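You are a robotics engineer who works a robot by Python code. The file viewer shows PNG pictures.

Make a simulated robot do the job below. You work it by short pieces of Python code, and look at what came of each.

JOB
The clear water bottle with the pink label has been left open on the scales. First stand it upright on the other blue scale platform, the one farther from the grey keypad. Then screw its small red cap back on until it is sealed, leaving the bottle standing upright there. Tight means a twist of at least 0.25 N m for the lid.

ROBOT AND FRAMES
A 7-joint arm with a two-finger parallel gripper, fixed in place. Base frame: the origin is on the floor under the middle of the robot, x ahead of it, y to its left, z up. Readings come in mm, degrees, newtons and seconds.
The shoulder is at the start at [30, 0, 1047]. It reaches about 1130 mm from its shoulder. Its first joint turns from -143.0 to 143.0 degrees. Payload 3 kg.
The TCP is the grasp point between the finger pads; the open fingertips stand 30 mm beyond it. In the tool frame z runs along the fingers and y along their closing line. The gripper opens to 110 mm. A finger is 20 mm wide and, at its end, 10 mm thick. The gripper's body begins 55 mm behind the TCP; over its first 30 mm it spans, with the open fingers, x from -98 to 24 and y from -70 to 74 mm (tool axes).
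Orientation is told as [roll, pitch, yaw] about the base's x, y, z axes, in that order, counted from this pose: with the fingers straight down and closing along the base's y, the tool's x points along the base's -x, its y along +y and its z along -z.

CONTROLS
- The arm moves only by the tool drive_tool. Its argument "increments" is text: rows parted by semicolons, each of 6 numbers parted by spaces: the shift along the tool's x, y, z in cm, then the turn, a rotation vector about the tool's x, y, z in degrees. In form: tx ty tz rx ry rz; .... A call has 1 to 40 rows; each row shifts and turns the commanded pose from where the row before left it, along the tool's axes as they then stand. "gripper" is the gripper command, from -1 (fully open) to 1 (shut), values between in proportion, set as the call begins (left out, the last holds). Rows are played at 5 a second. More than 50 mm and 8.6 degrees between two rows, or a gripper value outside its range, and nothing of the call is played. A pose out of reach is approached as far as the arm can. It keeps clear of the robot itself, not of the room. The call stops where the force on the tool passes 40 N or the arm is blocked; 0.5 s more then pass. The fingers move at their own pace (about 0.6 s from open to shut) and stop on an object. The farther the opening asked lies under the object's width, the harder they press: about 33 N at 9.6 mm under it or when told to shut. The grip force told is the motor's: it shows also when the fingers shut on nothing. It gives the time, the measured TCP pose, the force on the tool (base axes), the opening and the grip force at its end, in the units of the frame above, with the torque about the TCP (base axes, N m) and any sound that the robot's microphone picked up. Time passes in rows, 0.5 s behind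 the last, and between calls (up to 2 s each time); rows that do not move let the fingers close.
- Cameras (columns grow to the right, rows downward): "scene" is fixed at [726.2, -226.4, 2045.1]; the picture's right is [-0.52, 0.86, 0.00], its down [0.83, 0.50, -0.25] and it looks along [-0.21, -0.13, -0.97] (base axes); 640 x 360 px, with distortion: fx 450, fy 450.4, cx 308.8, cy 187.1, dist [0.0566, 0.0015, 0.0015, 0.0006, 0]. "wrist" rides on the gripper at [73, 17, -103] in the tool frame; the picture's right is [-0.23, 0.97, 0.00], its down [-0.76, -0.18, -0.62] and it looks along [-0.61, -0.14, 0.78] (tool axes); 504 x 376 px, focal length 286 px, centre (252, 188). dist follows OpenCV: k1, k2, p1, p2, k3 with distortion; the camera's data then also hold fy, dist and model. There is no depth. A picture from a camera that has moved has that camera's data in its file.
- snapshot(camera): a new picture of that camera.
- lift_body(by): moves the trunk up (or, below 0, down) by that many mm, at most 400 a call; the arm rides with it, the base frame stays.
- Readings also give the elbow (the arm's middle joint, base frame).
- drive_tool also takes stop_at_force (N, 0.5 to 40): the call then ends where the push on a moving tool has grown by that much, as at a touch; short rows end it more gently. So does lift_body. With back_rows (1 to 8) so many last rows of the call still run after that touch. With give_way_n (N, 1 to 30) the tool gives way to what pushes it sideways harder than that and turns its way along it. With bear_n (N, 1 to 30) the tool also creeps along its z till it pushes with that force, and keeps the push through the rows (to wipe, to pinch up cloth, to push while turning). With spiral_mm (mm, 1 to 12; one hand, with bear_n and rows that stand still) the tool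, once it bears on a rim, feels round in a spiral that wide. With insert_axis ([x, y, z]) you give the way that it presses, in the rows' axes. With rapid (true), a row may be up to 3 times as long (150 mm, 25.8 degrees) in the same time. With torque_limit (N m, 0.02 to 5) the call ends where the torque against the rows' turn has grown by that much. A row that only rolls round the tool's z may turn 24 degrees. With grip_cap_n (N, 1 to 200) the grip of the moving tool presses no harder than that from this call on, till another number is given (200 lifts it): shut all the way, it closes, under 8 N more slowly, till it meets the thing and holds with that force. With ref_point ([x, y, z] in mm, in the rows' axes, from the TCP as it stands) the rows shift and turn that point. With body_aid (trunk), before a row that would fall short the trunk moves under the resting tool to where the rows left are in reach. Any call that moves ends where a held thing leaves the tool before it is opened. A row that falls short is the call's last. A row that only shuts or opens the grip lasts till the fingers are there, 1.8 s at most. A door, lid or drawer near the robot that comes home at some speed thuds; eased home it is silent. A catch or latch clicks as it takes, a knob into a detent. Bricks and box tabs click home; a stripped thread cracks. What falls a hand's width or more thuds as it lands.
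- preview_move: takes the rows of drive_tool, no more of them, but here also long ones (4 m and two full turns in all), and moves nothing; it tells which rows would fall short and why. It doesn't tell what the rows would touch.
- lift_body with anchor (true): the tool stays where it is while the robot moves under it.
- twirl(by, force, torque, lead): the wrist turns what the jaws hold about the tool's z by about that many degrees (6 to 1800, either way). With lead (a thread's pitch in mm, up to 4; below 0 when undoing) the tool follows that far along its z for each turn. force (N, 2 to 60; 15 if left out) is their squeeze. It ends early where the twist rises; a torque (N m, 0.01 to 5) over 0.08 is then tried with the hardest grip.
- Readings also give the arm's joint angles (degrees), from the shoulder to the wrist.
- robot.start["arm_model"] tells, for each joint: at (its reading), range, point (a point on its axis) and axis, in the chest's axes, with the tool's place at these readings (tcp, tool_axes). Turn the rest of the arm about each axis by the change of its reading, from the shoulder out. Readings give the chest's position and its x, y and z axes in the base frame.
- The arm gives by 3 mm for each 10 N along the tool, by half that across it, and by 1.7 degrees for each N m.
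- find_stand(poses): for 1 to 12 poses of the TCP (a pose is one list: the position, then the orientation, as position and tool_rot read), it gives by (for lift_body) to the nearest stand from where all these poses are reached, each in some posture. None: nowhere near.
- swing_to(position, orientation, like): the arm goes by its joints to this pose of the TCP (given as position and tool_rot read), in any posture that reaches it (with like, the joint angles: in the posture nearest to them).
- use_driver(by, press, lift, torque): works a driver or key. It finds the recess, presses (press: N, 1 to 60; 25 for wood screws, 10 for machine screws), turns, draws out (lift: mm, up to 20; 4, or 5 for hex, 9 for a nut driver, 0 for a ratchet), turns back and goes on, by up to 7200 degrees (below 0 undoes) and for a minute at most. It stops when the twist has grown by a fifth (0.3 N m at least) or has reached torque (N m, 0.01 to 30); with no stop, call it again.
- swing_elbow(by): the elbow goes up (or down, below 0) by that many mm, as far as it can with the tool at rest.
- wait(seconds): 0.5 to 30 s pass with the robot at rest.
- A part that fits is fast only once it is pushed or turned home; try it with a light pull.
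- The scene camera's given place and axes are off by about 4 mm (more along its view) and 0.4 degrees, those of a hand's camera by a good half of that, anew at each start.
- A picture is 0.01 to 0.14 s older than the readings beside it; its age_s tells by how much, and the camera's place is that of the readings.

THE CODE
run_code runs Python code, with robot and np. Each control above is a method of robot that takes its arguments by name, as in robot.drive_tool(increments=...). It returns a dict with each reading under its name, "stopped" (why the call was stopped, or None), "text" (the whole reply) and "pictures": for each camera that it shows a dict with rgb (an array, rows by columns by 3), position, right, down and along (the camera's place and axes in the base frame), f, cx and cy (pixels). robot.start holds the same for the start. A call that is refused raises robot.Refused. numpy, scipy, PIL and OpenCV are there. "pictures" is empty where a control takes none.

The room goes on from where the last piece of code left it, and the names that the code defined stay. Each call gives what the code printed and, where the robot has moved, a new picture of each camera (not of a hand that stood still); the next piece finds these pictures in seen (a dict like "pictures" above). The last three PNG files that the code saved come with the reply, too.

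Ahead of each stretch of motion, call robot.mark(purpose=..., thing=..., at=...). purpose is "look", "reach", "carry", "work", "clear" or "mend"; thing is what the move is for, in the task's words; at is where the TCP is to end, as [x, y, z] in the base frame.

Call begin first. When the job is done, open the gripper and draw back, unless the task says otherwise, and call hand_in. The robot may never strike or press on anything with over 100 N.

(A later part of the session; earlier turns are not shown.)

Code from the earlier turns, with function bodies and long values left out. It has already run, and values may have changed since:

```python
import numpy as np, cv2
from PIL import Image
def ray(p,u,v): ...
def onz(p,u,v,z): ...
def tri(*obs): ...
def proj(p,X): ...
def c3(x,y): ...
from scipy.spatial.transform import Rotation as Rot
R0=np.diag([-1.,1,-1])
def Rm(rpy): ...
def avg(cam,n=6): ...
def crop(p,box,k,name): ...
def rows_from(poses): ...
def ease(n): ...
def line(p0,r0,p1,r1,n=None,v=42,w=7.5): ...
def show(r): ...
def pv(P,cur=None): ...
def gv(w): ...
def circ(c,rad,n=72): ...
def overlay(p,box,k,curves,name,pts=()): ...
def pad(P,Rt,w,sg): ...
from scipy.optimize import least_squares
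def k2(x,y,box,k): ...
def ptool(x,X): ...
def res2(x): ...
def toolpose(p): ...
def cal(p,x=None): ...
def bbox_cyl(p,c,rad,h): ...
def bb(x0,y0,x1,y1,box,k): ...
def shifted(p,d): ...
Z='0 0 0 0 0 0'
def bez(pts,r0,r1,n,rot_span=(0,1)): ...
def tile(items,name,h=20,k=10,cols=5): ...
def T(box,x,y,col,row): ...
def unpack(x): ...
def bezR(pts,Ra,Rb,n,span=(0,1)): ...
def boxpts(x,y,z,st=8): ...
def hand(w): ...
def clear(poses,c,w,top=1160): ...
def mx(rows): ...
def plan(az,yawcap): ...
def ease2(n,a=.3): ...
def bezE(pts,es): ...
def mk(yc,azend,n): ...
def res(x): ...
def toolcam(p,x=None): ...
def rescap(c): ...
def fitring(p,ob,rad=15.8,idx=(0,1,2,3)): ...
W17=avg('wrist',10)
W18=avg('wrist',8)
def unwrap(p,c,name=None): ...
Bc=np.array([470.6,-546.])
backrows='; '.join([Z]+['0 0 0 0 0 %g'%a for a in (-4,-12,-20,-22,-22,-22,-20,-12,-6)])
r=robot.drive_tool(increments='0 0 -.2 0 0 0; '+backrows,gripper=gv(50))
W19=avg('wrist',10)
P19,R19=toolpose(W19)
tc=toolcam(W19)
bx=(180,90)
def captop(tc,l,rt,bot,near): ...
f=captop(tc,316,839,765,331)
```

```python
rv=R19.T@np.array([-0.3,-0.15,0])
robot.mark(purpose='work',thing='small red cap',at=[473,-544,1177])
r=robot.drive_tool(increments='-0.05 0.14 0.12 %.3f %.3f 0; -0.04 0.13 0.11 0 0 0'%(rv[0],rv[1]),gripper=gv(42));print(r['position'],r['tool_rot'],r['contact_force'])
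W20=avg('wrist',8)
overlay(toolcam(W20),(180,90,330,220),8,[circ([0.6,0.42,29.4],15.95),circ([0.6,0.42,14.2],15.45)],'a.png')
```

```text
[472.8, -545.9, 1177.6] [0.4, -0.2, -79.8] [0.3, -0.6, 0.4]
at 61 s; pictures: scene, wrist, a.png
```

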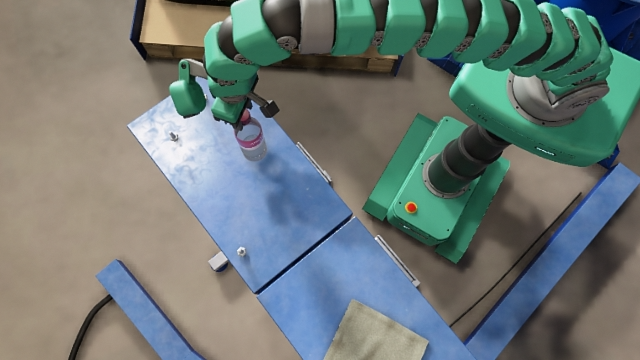

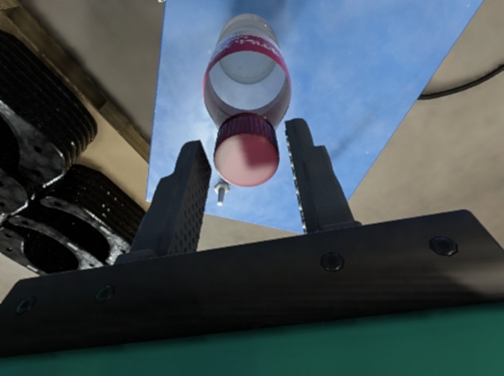

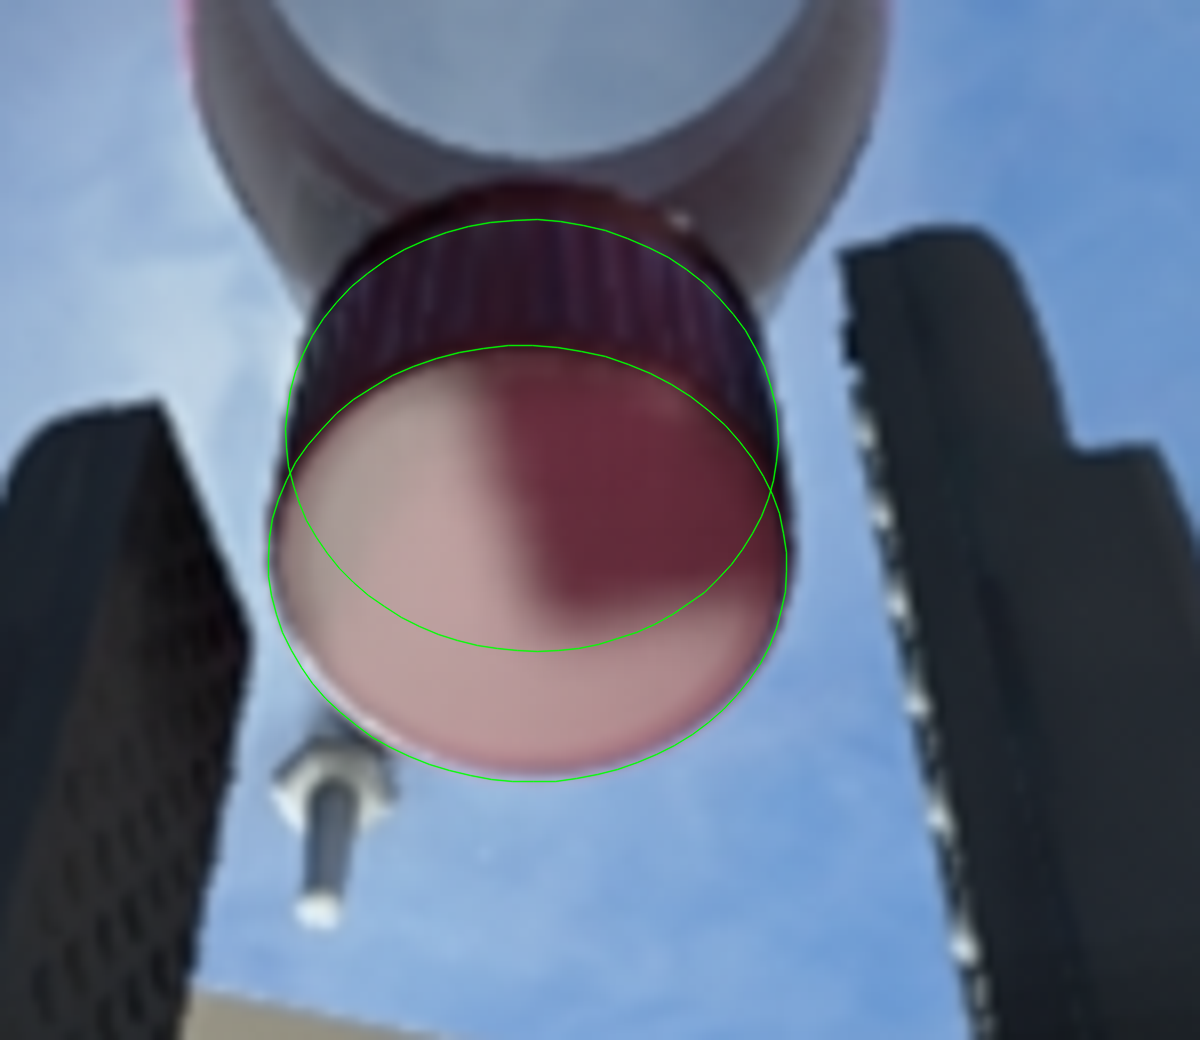

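```python
r=robot.drive_tool(increments='; '.join([Z]*2),gripper=1);print(r['width'],r['contact_force'])
r=robot.drive_tool(increments='; '.join([Z]*6),bear_n=30);show(r)
W21=avg('wrist',8)
overlay(toolcam(W21),(180,90,330,220),8,[circ([0.6,0.42,29.4],15.95),circ([0.6,0.42,14.2],15.45)],'a.png')
```

```text
30.1 [0.5, 0.2, 1.5]
t: 63.5
position: [474.4, -544.9, 1178.3]
tool_rot: [0.6, -0.5, -79.7]
contact_force: [-1.0, -0.3, 29.6]
mean force: [0.05, -0.02, 22.38]
ft_torque: [0.1, 0.13, -0.01]
width: 30.1
grip_force: 32.4
joint angles: [45.0, 20.1, 4.0, 5.9, -3.6, 31.7, 27.6]
elbow: [326.5, -357.5, 1448.2]
joints allow a turn about the tool's z of: [150.0, -210.0]
trunk travel left (down, up): [-450.0, 40.0]
chest position: [-1.1, 1.5, 1155.8]
chest axes: [[1.0, 0.0, 0.0006], [0.0, 1.0, -0.0009], [-0.0006, 0.0009, 1.0]]
at 64 s; pictures: scene, wrist, a.png
```

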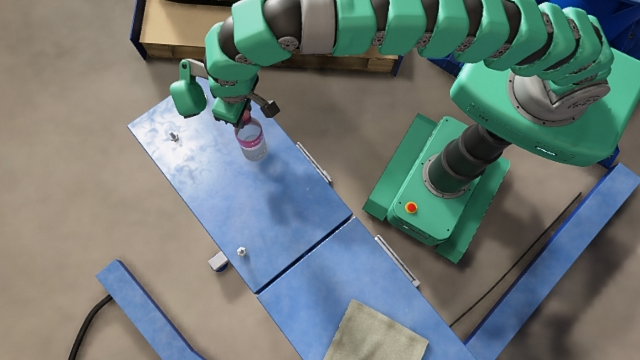

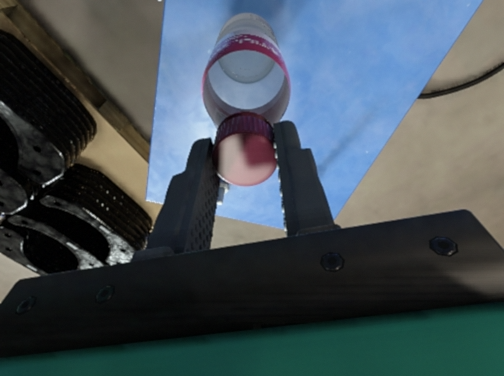

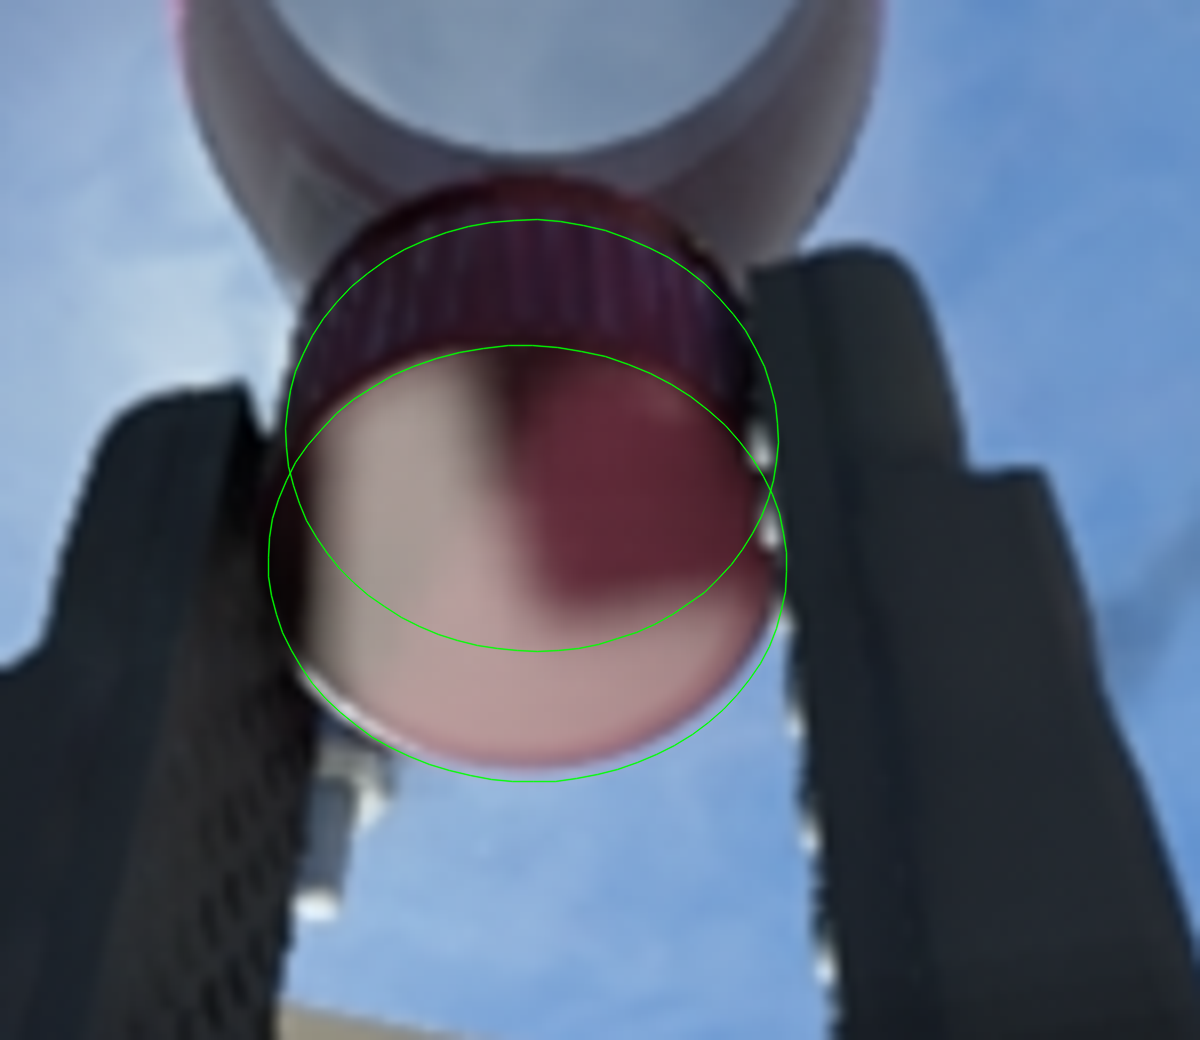

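```python
angs=[2,4]+[5]*10+[4]
r=robot.drive_tool(increments='; '.join('0 0 0 0 0 %g'%a for a in angs),bear_n=30,torque_limit=0.33);show(r)
W22=avg('wrist',8);S22=avg('scene',6)
Image.fromarray(np.hstack([W21['rgb'][5:200,190:310],W22['rgb'][5:200,190:310]])).resize((1440,1170),Image.BICUBIC).save('a.png')
Image.fromarray(np.vstack([unwrap(cal(p),np.array([472.5,-545.5])) for p in (W21,W22)])).save('b.png')
```

```text
t: 68.2
position: [471.9, -544.1, 1177.5]
tool_rot: [0.5, 0.0, -139.5]
contact_force: [-1.5, -0.7, 29.6]
ft_torque: [-0.02, 0.32, 0.18]
width: 30.1
grip_force: 32.5
joint angles: [36.7, 20.5, 9.2, 4.9, -8.7, 32.4, 85.3]
elbow: [330.0, -352.0, 1444.5]
joints allow a turn about the tool's z of: [90.0, -270.0]
trunk travel left (down, up): [-450.0, 40.0]
chest position: [-1.2, 1.5, 1155.8]
chest axes: [[1.0, 0.0, 0.0007], [0.0, 1.0, -0.0009], [-0.0007, 0.0009, 1.0]]
at 68 s; pictures: scene, wrist, a.png, b.png
```

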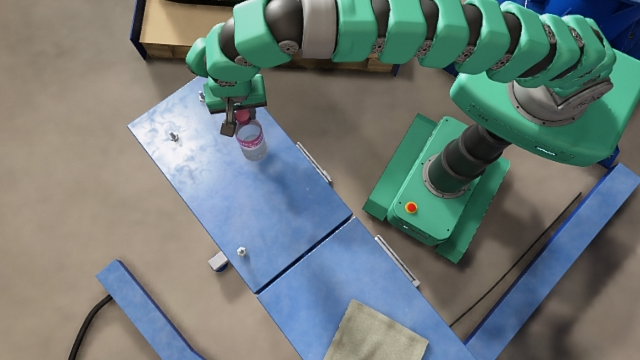

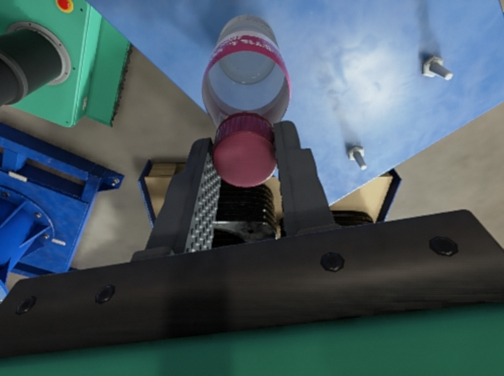

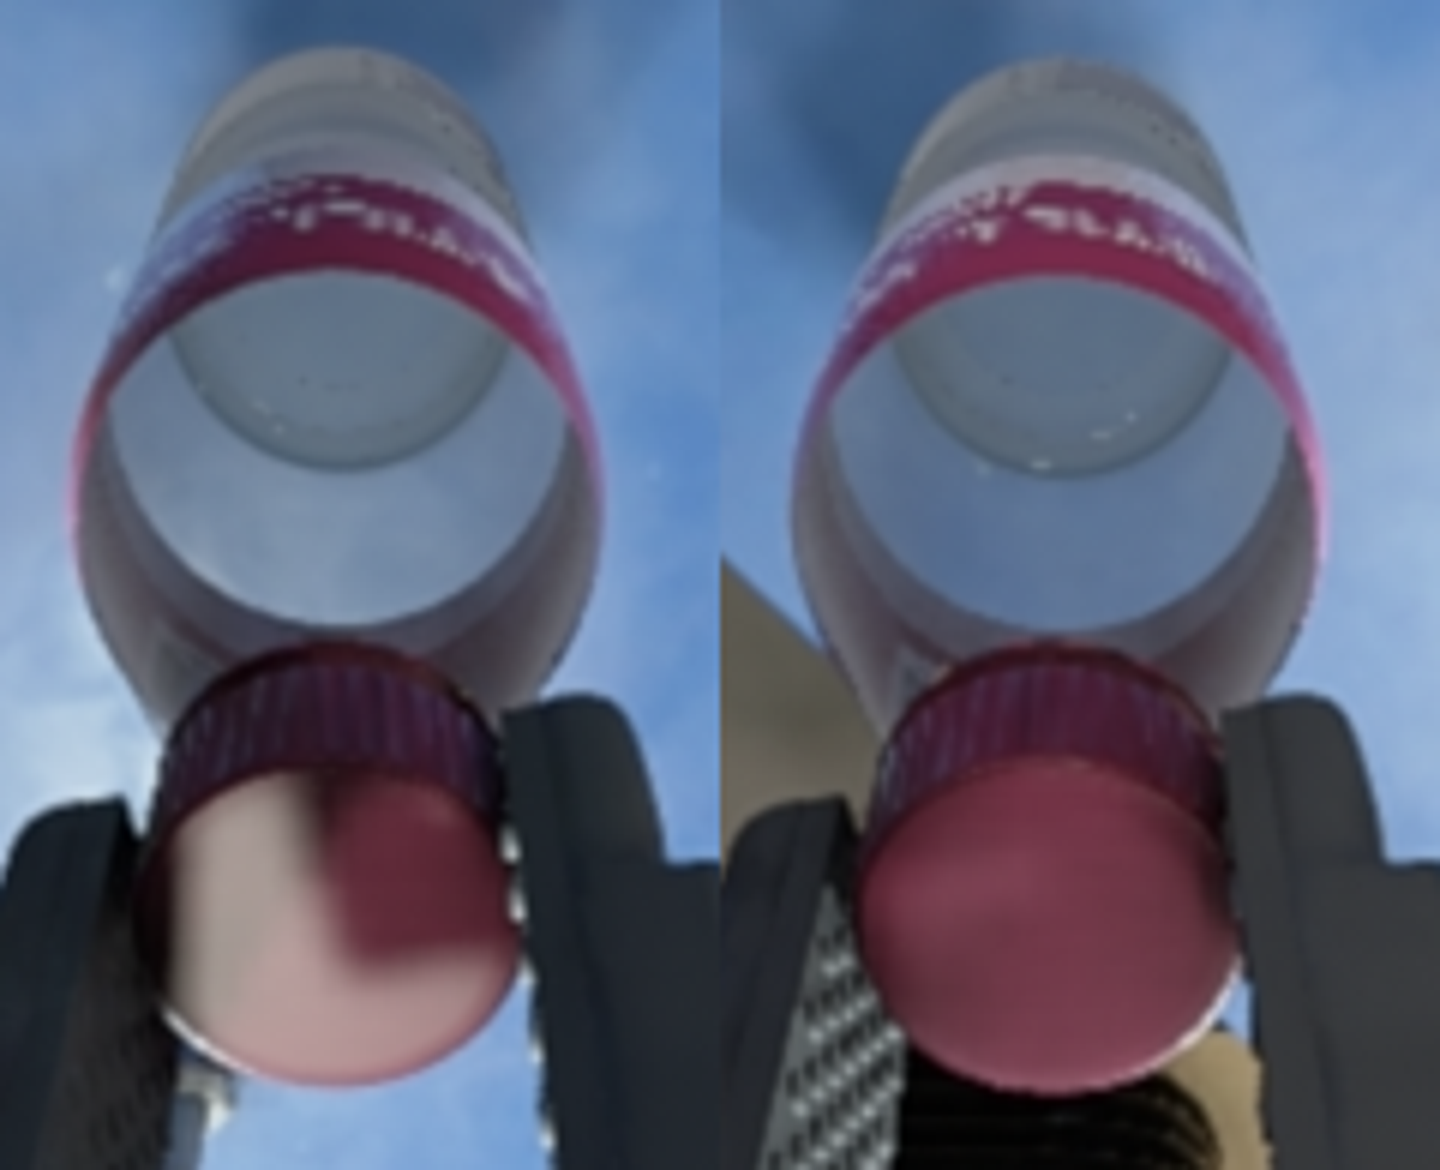

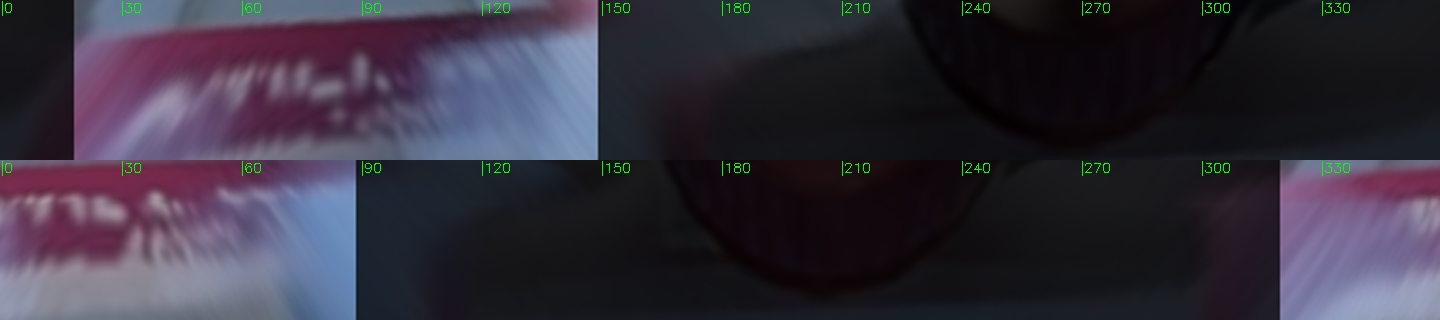

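```python
for i in range(5):
    q=robot.wait(seconds=0.5);print(q['t'],q['ft_torque'],q['mean force'],q['tool_rot'],q['position'])
```

```text
68.7 [0.0, 0.28, 0.15] [-1.6, -0.54, 29.84] [0.5, 0.1, -139.6] [471.9, -544.1, 1177.5]
69.2 [0.0, 0.25, 0.09] [-1.5, -0.69, 29.51] [0.6, 0.2, -139.7] [471.9, -544.1, 1177.5]
69.7 [-0.02, 0.26, 0.09] [-1.32, -0.2, 29.82] [0.7, 0.1, -139.8] [471.9, -544.1, 1177.5]
70.2 [0.03, 0.22, 0.05] [-1.14, -0.65, 29.72] [0.7, 0.1, -139.8] [471.9, -544.1, 1177.4]
70.8 [-0.02, 0.22, 0.04] [-1.02, -0.5, 29.73] [0.7, 0.1, -139.9] [471.9, -544.1, 1177.5]
at 71 s; pictures: scene, wrist
```

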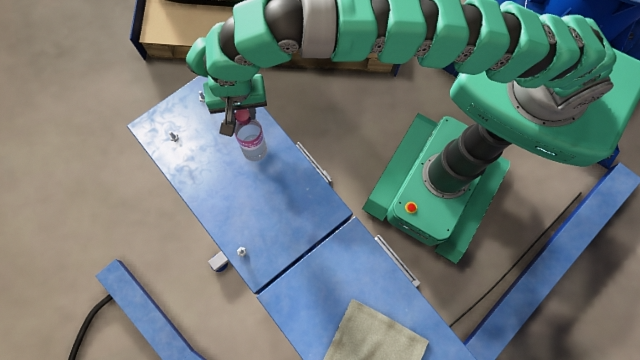

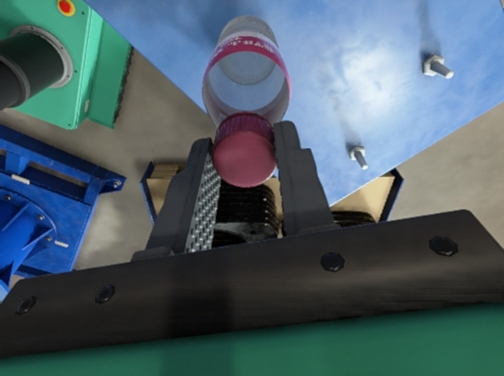

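```python
r=robot.drive_tool(increments='0 0 .1 0 0 0; 0 0 .1 0 0 0; '+'; '.join([Z]*4));show(r)
```

```text
t: 72.0
position: [471.5, -543.8, 1177.3]
tool_rot: [0.9, 0.2, -139.9]
contact_force: [-0.1, -0.2, 34.2]
mean force: [-0.22, -0.91, 33.59]
ft_torque: [0.03, 0.21, 0.04]
width: 30.1
grip_force: 33.1
joint angles: [36.6, 20.4, 9.3, 5.0, -8.7, 32.2, 85.7]
elbow: [332.9, -351.0, 1448.0]
joints allow a turn about the tool's z of: [90.0, -270.0]
trunk travel left (down, up): [-450.0, 40.0]
chest position: [-1.3, 1.6, 1155.8]
chest axes: [[1.0, 0.0, 0.0008], [0.0, 1.0, -0.001], [-0.0008, 0.001, 1.0]]
at 72 s; pictures: scene, wrist
```

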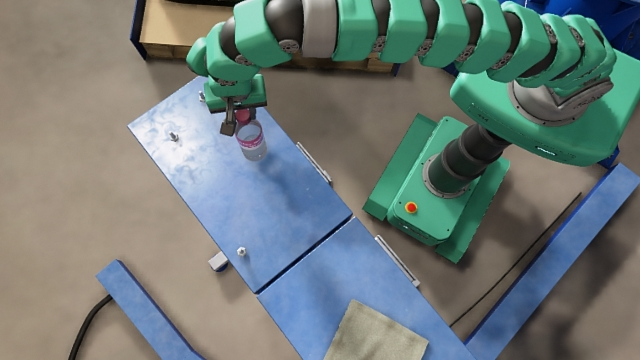

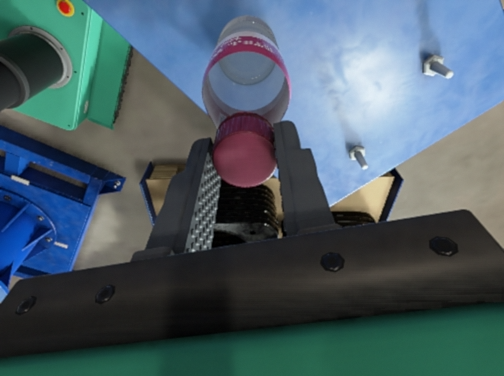

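```python
r=robot.drive_tool(increments='0 0 .11 0 0 0; 0 0 .1 0 0 0; '+'; '.join([Z]*4));show(r)
W23=avg('wrist',8)
```

```text
t: 73.3
position: [471.4, -543.6, 1177.1]
tool_rot: [0.9, 0.2, -139.9]
contact_force: [-1.0, -0.9, 38.8]
mean force: [-0.16, -1.16, 38.3]
ft_torque: [0.07, 0.19, 0.02]
width: 30.1
grip_force: 32.8
joint angles: [36.6, 20.4, 9.3, 5.1, -8.7, 32.2, 85.7]
elbow: [332.9, -351.0, 1448.0]
joints allow a turn about the tool's z of: [90.0, -270.0]
trunk travel left (down, up): [-450.0, 40.0]
chest position: [-1.5, 1.8, 1155.8]
chest axes: [[1.0, 0.0, 0.0009], [0.0, 1.0, -0.0011], [-0.0009, 0.0011, 1.0]]
at 73 s; pictures: scene, wrist
```

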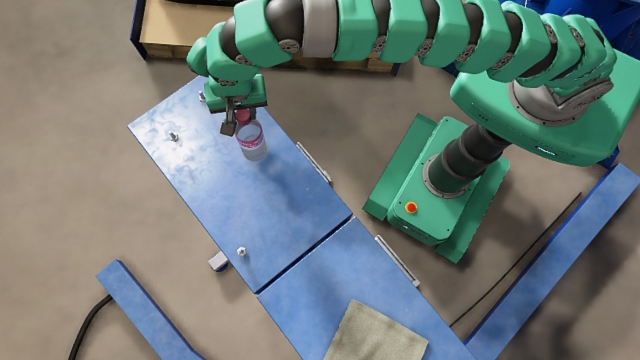

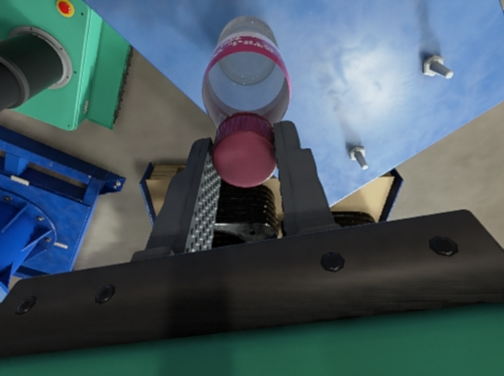

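```python
robot.mark(purpose='work',thing='small red cap',at=[471,-544,1177])
r=robot.drive_tool(increments='; '.join('0 0 0 0 0 %g'%a for a in [2,3,4,4,4,4,4]),torque_limit=0.25);show(r)
W24=avg('wrist',8)
Image.fromarray(np.hstack([W23['rgb'][5:200,190:310],W24['rgb'][5:200,190:310]])).resize((1440,1170),Image.BICUBIC).save('a.png')
Image.fromarray(np.vstack([unwrap(cal(p),np.array([472.5,-545.5])) for p in (W23,W24)])).save('b.png')
```

```text
t: 74.2
position: [474.0, -545.2, 1177.1]
tool_rot: [0.8, 0.1, -141.7]
contact_force: [0.1, -0.3, 5.7]
ft_torque: [-0.08, -0.06, 0.04]
width: 30.1
grip_force: 32.7
joint angles: [36.1, 20.4, 9.5, 4.9, -9.1, 32.4, 87.5]
elbow: [332.5, -349.3, 1446.3]
joints allow a turn about the tool's z of: [90.0, -270.0]
trunk travel left (down, up): [-451.0, 39.0]
chest position: [-0.1, 0.1, 1156.2]
chest axes: [[1.0, 0.0, 0.0], [0.0, 1.0, -0.0004], [0.0, 0.0004, 1.0]]
stopped in row 3: the torque grew by the amount asked; the commanded pose is now the measured one
at 74 s; pictures: scene, wrist, a.png, b.png
```

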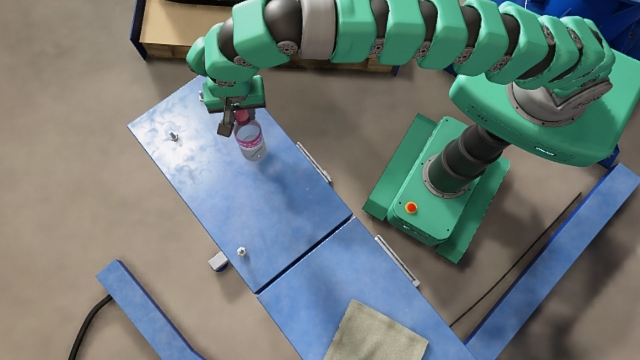

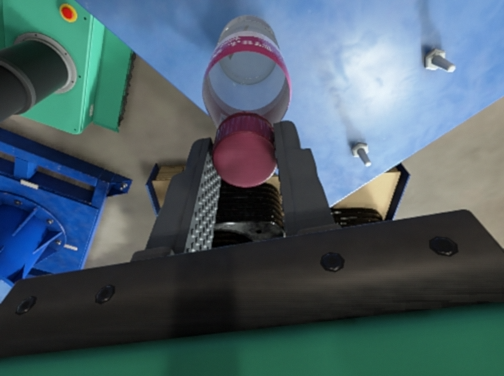

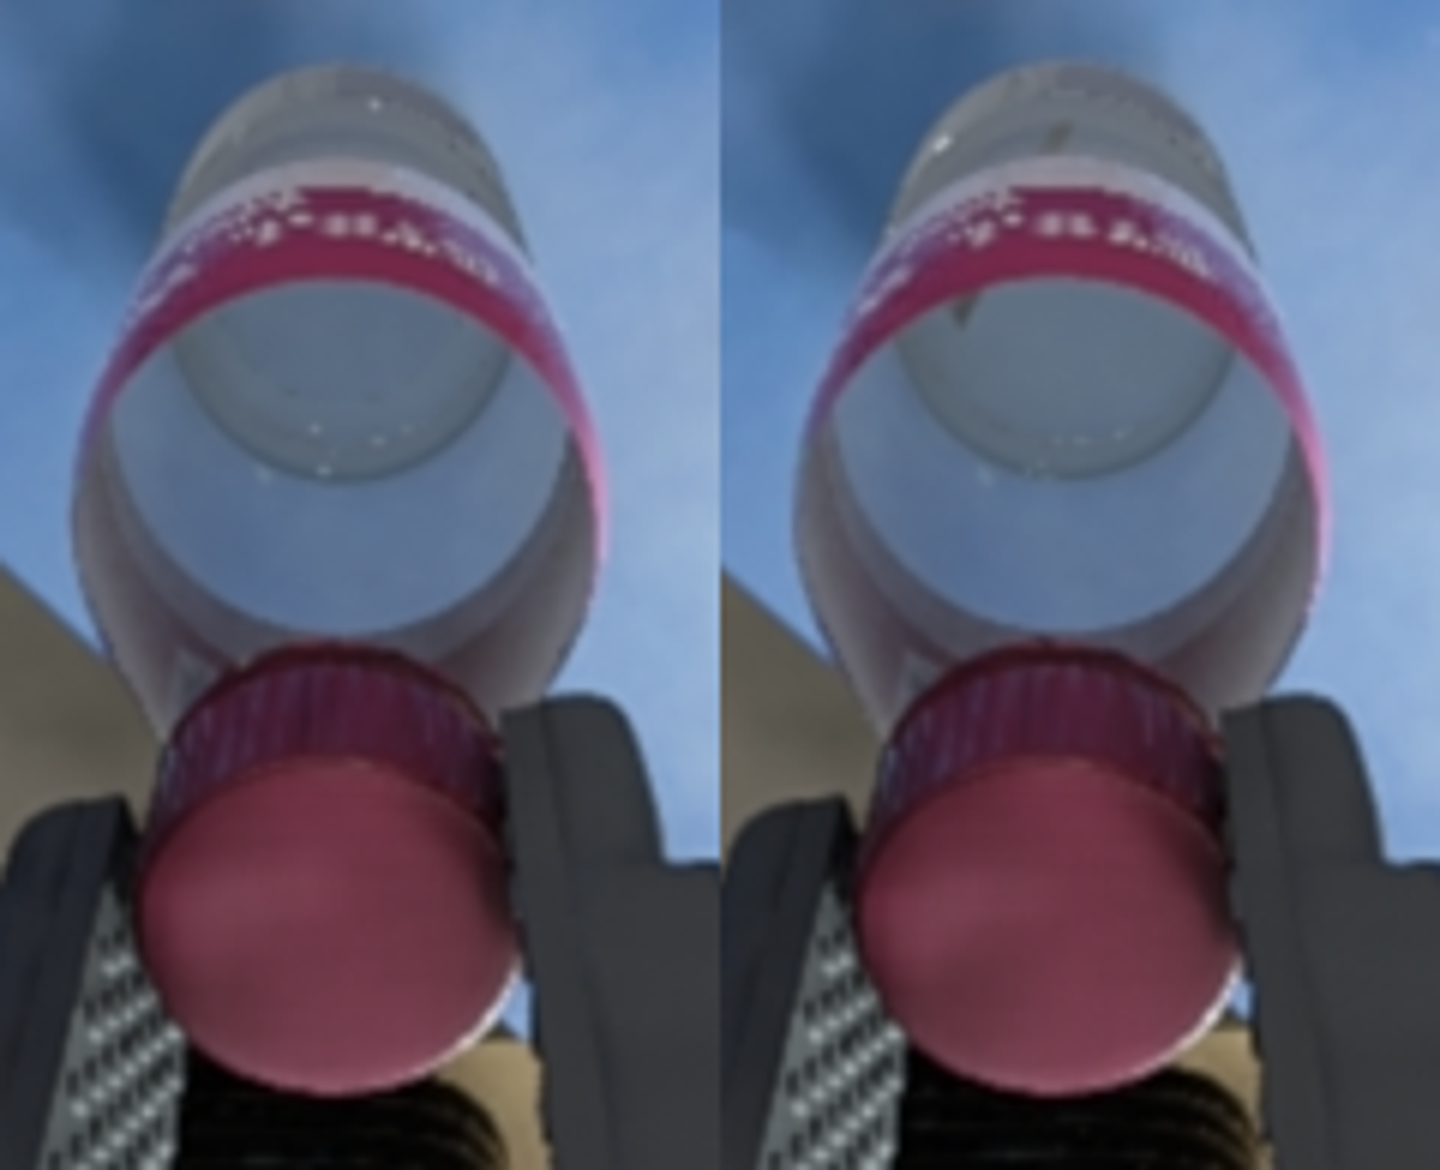

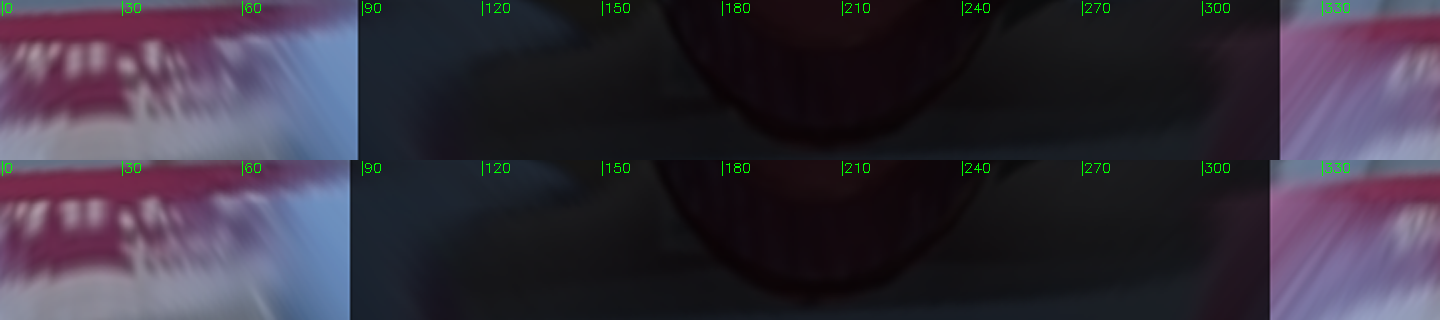

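```python
robot.mark(purpose='work',thing='small red cap',at=[472,-544,1177])
r=robot.drive_tool(increments='; '.join([Z]*6),bear_n=30);print(r['contact_force'],r['ft_torque'],r['tool_rot'],r['position'])
r=robot.drive_tool(increments='0 0 .18 0 0 0; 0 0 .17 0 0 0; '+'; '.join([Z]*4));print(r['mean force'],r['ft_torque'],r['stopped'])
fz=r['mean force'][2]
if r['stopped'] is None and 35.5<fz<38.8:
    dz=max(0,(38.0-fz)/2.2)/10
    r=robot.drive_tool(increments='0 0 %.3f 0 0 2; '%dz+'; '.join('0 0 0 0 0 %g'%a for a in [3,4,4,4,4]),torque_limit=0.42);show(r)
W25=avg('wrist',8)
Image.fromarray(np.hstack([W24['rgb'][5:200,190:310],W25['rgb'][5:200,190:310]])).resize((1440,1170),Image.BICUBIC).save('a.png')
Image.fromarray(np.vstack([unwrap(cal(p),np.array([472.5,-545.5])) for p in (W24,W25)])).save('b.png')
```

```text
[0.4, -1.9, 29.7] [0.14, 0.16, 0.01] [0.9, 0.1, -141.7] [473.9, -545.6, 1176.4]
[-0.39, -1.66, 36.49] [0.15, 0.15, -0.02] None
t: 79.8
position: [474.1, -544.2, 1175.8]
tool_rot: [0.7, 0.3, -162.0]
contact_force: [-0.4, 0.6, 36.3]
ft_torque: [0.22, 0.2, 0.22]
width: 30.1
grip_force: 33.0
joint angles: [32.3, 20.7, 11.9, 4.2, -10.9, 32.7, 106.7]
elbow: [334.4, -345.9, 1439.3]
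joints allow a turn about the tool's z of: [70.0, -290.0]
trunk travel left (down, up): [-451.0, 39.0]
chest position: [0.6, 0.8, 1156.5]
chest axes: [[1.0, 0.0, 0.0009], [0.0, 1.0, -0.0011], [-0.0009, 0.0011, 1.0]]
at 80 s; pictures: scene, wrist, a.png, b.png
```

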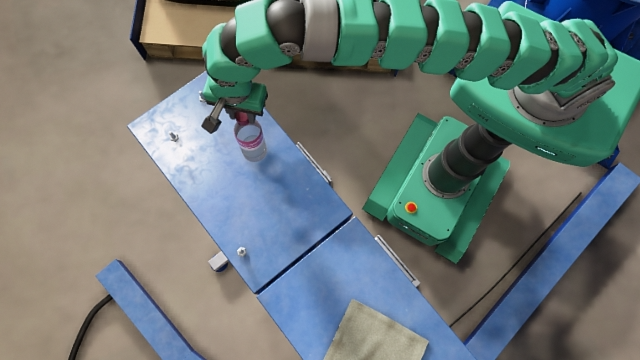

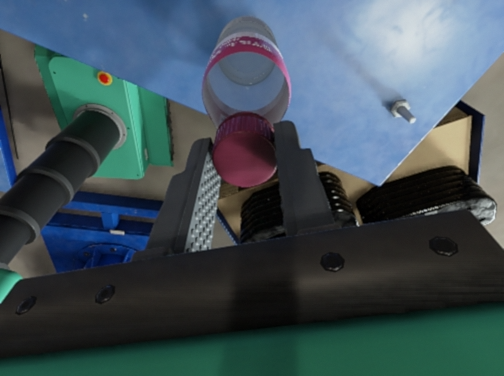

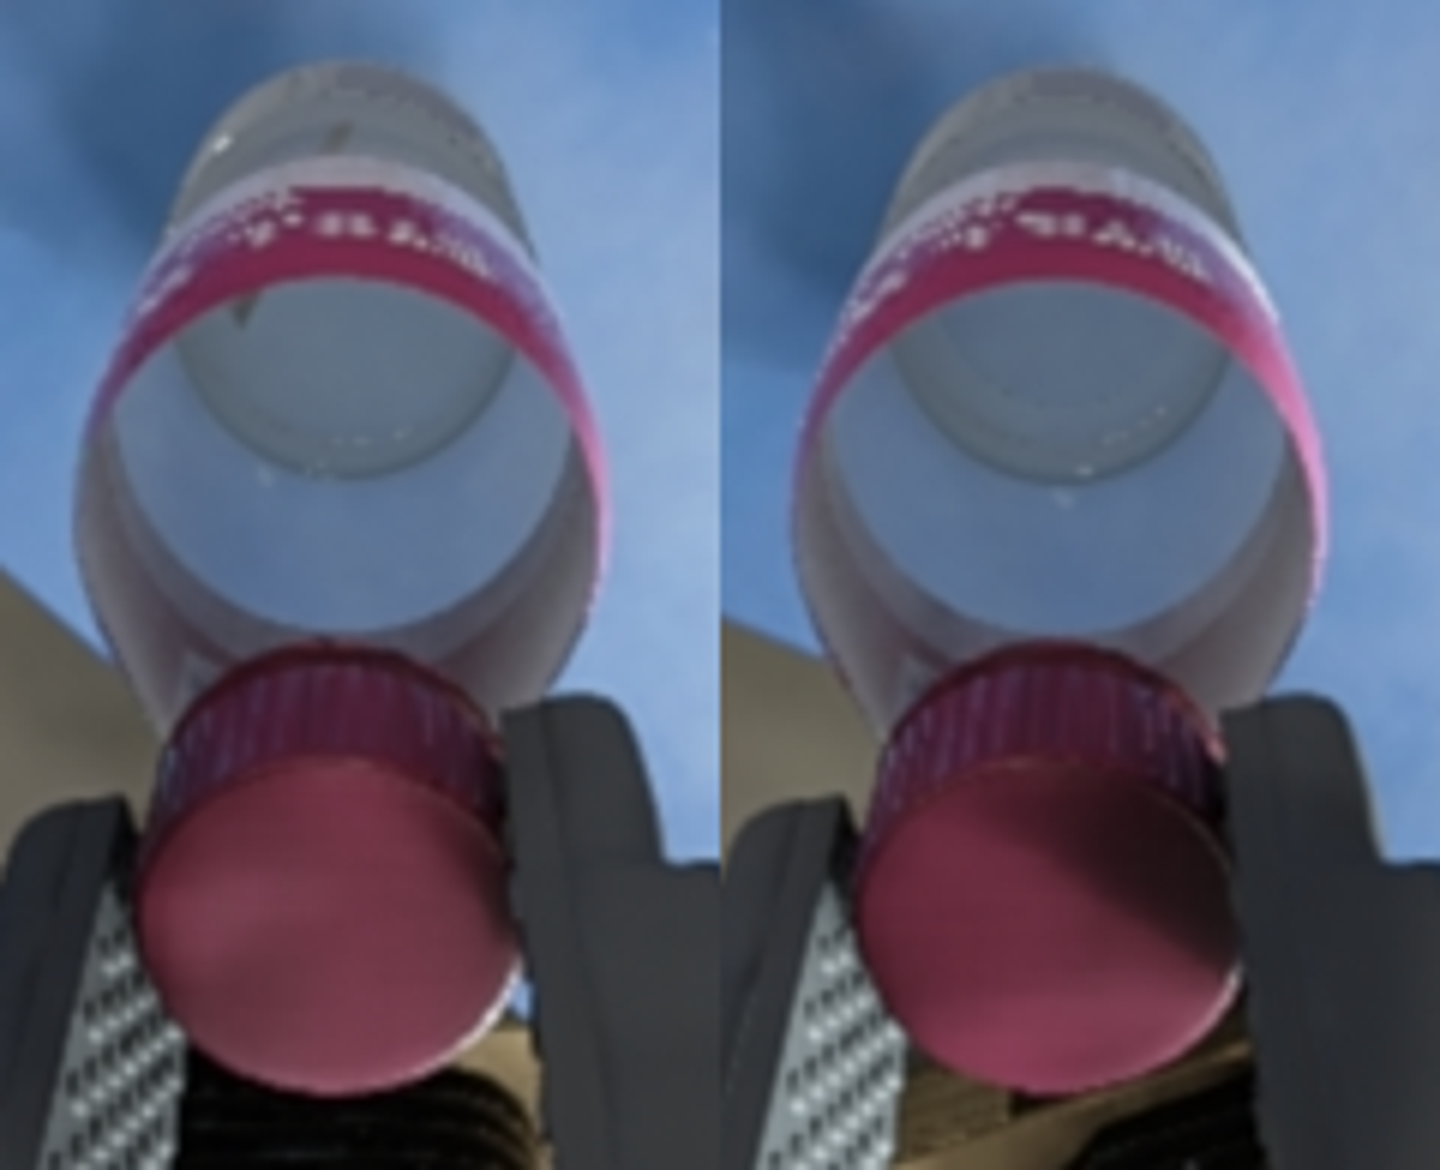

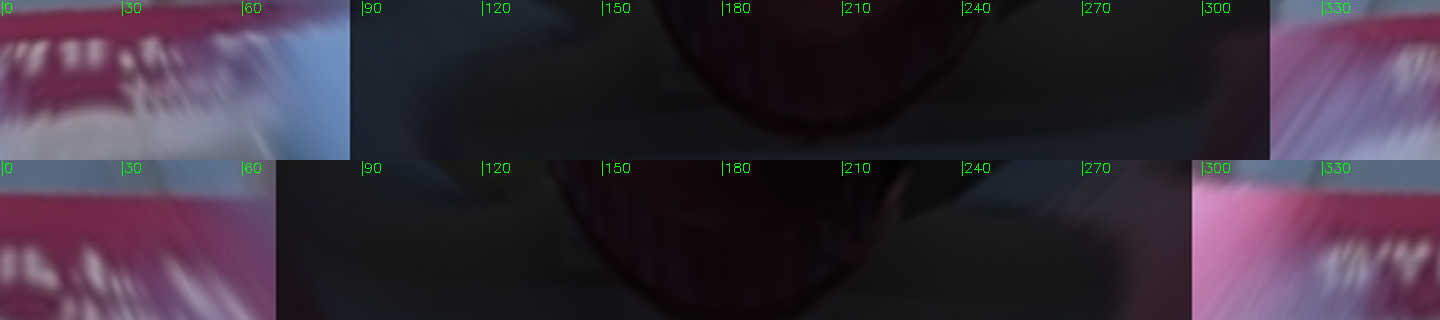

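```python
dat=[(0,0.22)];t0=r['t']
for i in range(5):
    q=robot.wait(seconds=0.5);print(q['t'],q['ft_torque'],q['mean force'],q['tool_rot']);dat.append((q['t']-t0,q['ft_torque'][2]))
d1=np.array([(0,.18),(.52,.15),(1.04,.09),(1.56,.09),(2.08,.05),(2.6,.04),(3.8,.04),(5.1,.02)]);d2=np.array(dat)
f=least_squares(lambda x:np.r_[x[0]*np.exp(-d1[:,0]/x[2])-d1[:,1],x[1]*np.exp(-d2[:,0]/x[3])-d2[:,1]],[.18,.22,1.7,1.7]);print(f.x,f.fun.std())
```

```text
80.3 [0.21, 0.18, 0.15] [-0.77, 0.39, 36.08] [0.9, 0.3, -162.2]
80.8 [0.18, 0.2, 0.12] [-0.41, 0.68, 35.98] [0.9, 0.3, -162.3]
81.3 [0.22, 0.2, 0.13] [-0.7, 0.8, 35.58] [0.8, 0.3, -162.3]
81.8 [0.19, 0.16, 0.05] [-0.78, 0.4, 36.12] [0.8, 0.3, -162.3]
82.3 [0.21, 0.16, 0.02] [-0.49, 0.43, 36.04] [0.8, 0.3, -162.3]
[0.18129066 0.2198661  1.91811083 1.61582799] 0.01651440377637794
at 82 s; pictures: scene, wrist
```

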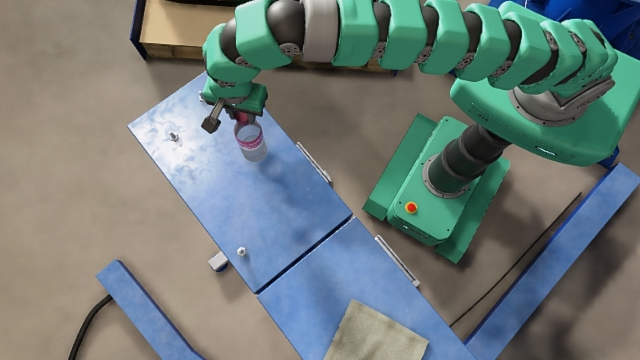

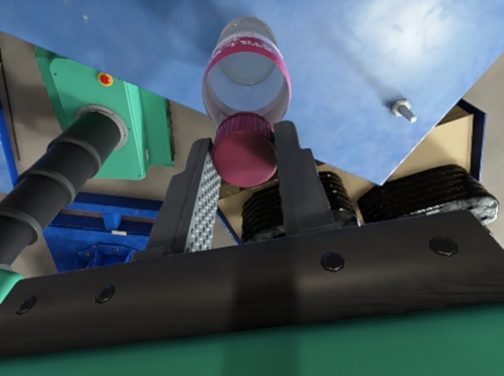

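```python
robot.mark(purpose='work',thing='small red cap',at=[474,-544,1176])
r=robot.drive_tool(increments='0 0 .12 0 0 0; '+'; '.join([Z]*4));print(r['mean force'],r['ft_torque'],r['stopped'])
fz=r['mean force'][2]
if r['stopped'] is None and fz<39.4:
    dz=np.clip((39.0-fz)/2.2,0,1)/10
    r=robot.drive_tool(increments='0 0 %.3f 0 0 1; '%dz+'; '.join('0 0 0.008 0 0 %g'%a for a in [2,2,2,2,2,2]),torque_limit=0.27);show(r)
W26=avg('wrist',8)
Image.fromarray(np.hstack([W25['rgb'][5:200,190:310],W26['rgb'][5:200,190:310]])).resize((1440,1170),Image.BICUBIC).save('a.png')
```

```text
[-0.58, 0.2, 37.94] [0.24, 0.2, 0.04] None
t: 84.2
position: [475.3, -546.6, 1177.9]
tool_rot: [0.9, 0.5, -162.6]
contact_force: [0.6, -0.3, 6.1]
ft_torque: [-0.06, -0.04, 0.02]
width: 30.1
grip_force: 32.8
joint angles: [32.0, 20.8, 12.1, 3.9, -10.9, 32.9, 107.0]
elbow: [340.1, -348.2, 1434.7]
joints allow a turn about the tool's z of: [70.0, -290.0]
trunk travel left (down, up): [-451.0, 39.0]
chest position: [0.7, 2.1, 1156.9]
chest axes: [[1.0, 0.0, 0.0], [0.0, 1.0, -0.0005], [0.0, 0.0005, 1.0]]
stops so far: 1, the hardest at 41 N
stopped in row 2: the force on the tool passed its limit at 41 N (the readings are from after the stop); the commanded pose is now the measured one
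at 84 s; hardest force stop 41 N; pictures: scene, wrist, a.png
```

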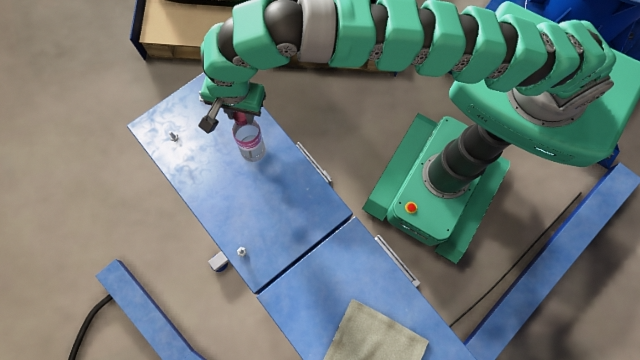

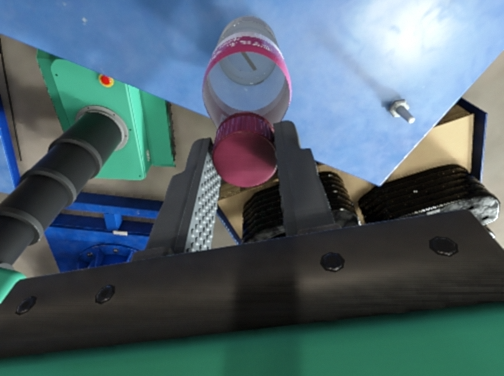

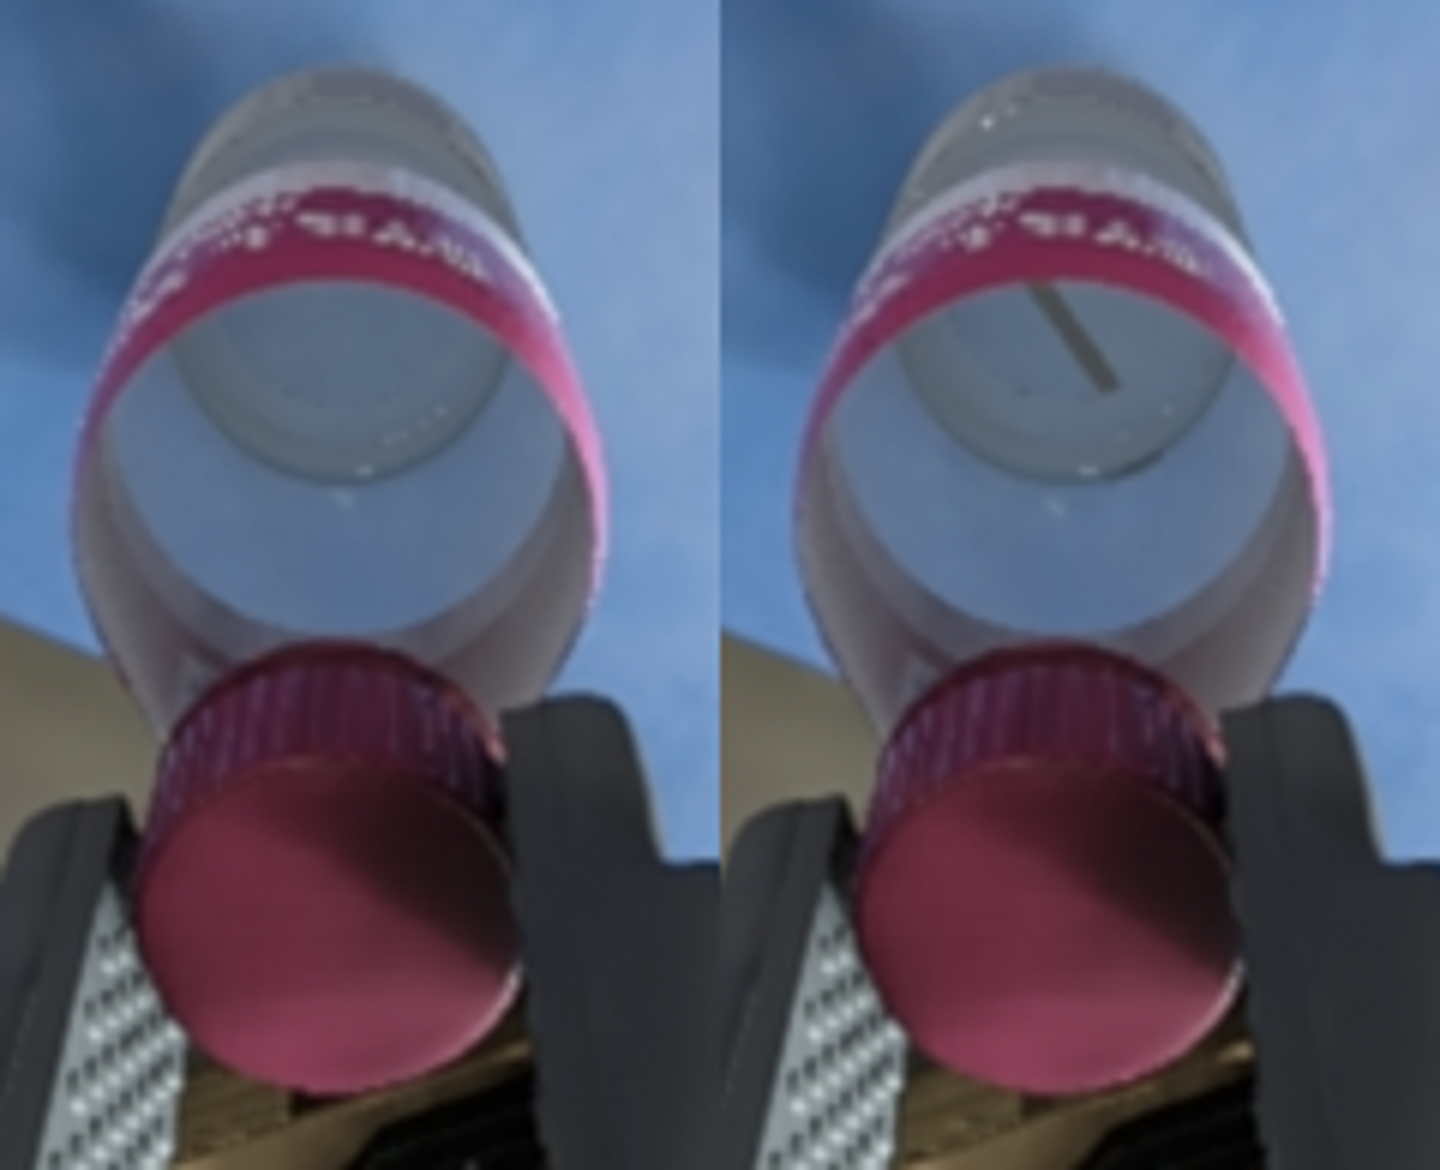

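```python
from scipy.ndimage import gaussian_filter, map_coordinates
imgs={'W20':W20,'W21':W21,'W22':W22,'W23':W23,'W24':W24,'W25':W25,'W26':W26}
def chan(p): 
    a=p['rgb'].astype(float);return a
def pinkness(p):
    a=p['rgb'].astype(float);return (a[...,0]-a[...,1])/(a.sum(2)+30)
def strip(p,x,zs,rads,az):
    # x: dx,dy at label, dz, rot
    tc=toolcam(p)
    X=np.array([np.stack([x[0]+rr*np.cos(az+np.radians(x[3])),x[1]+rr*np.sin(az+np.radians(x[3])),0*az+z+x[2]],1) for z,rr in zip(zs,rads)])
    return proj(tc,X.reshape(-1,3))
zs=np.linspace(86,160,40);rads=np.interp(zs,[86,94,108,160],[27.5,30,32.3,32.3]);az=np.radians(np.linspace(-35,65,120))
def samp(p,x,sg=.8):
    uv=strip(p,x,zs,rads,az);g=gaussian_filter(pinkness(p),sg)
    s_=map_coordinates(g,[uv[:,1],uv[:,0]],order=3).reshape(len(zs),-1);return s_
def nrm(s_):
    s_=s_-gaussian_filter(s_,(1000,14),mode='nearest');return s_/np.sqrt(gaussian_filter(s_**2,(1000,14),mode='nearest'))
ref=nrm(samp(W23,[0,0,0,0]));outs=[]
for n,p in imgs.items():
    best=min((least_squares(lambda x:(nrm(samp(p,[x[0],x[1],0,x[2]]))-ref).ravel(),[0,0,a0],diff_step=None,x_scale=[.3,.3,1]) for a0 in (-3.,0.1,4.,8.)),key=lambda f:f.cost)
    print(n,best.x.round(2),round(best.cost,0));outs.append(nrm(samp(p,[best.x[0],best.x[1],0,best.x[2]])))
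Image.fromarray(np.clip(128+50*np.vstack(outs),0,255).astype(np.uint8)).resize((960,1120),Image.BICUBIC).save('a.png')
```

```text
W20 [0.18 0.49 6.59] 4512.0
W21 [ 0.8  -0.04  6.81] 3622.0
W22 [0.37 0.05 0.37] 609.0
W23 [-0. -0.  0.] 0.0
W24 [ 0.09  0.33 -1.48] 315.0
W25 [-0.06  0.02 -2.33] 1088.0
W26 [-0.13  0.35 -2.49] 1499.0
at 84 s; pictures: a.png
```

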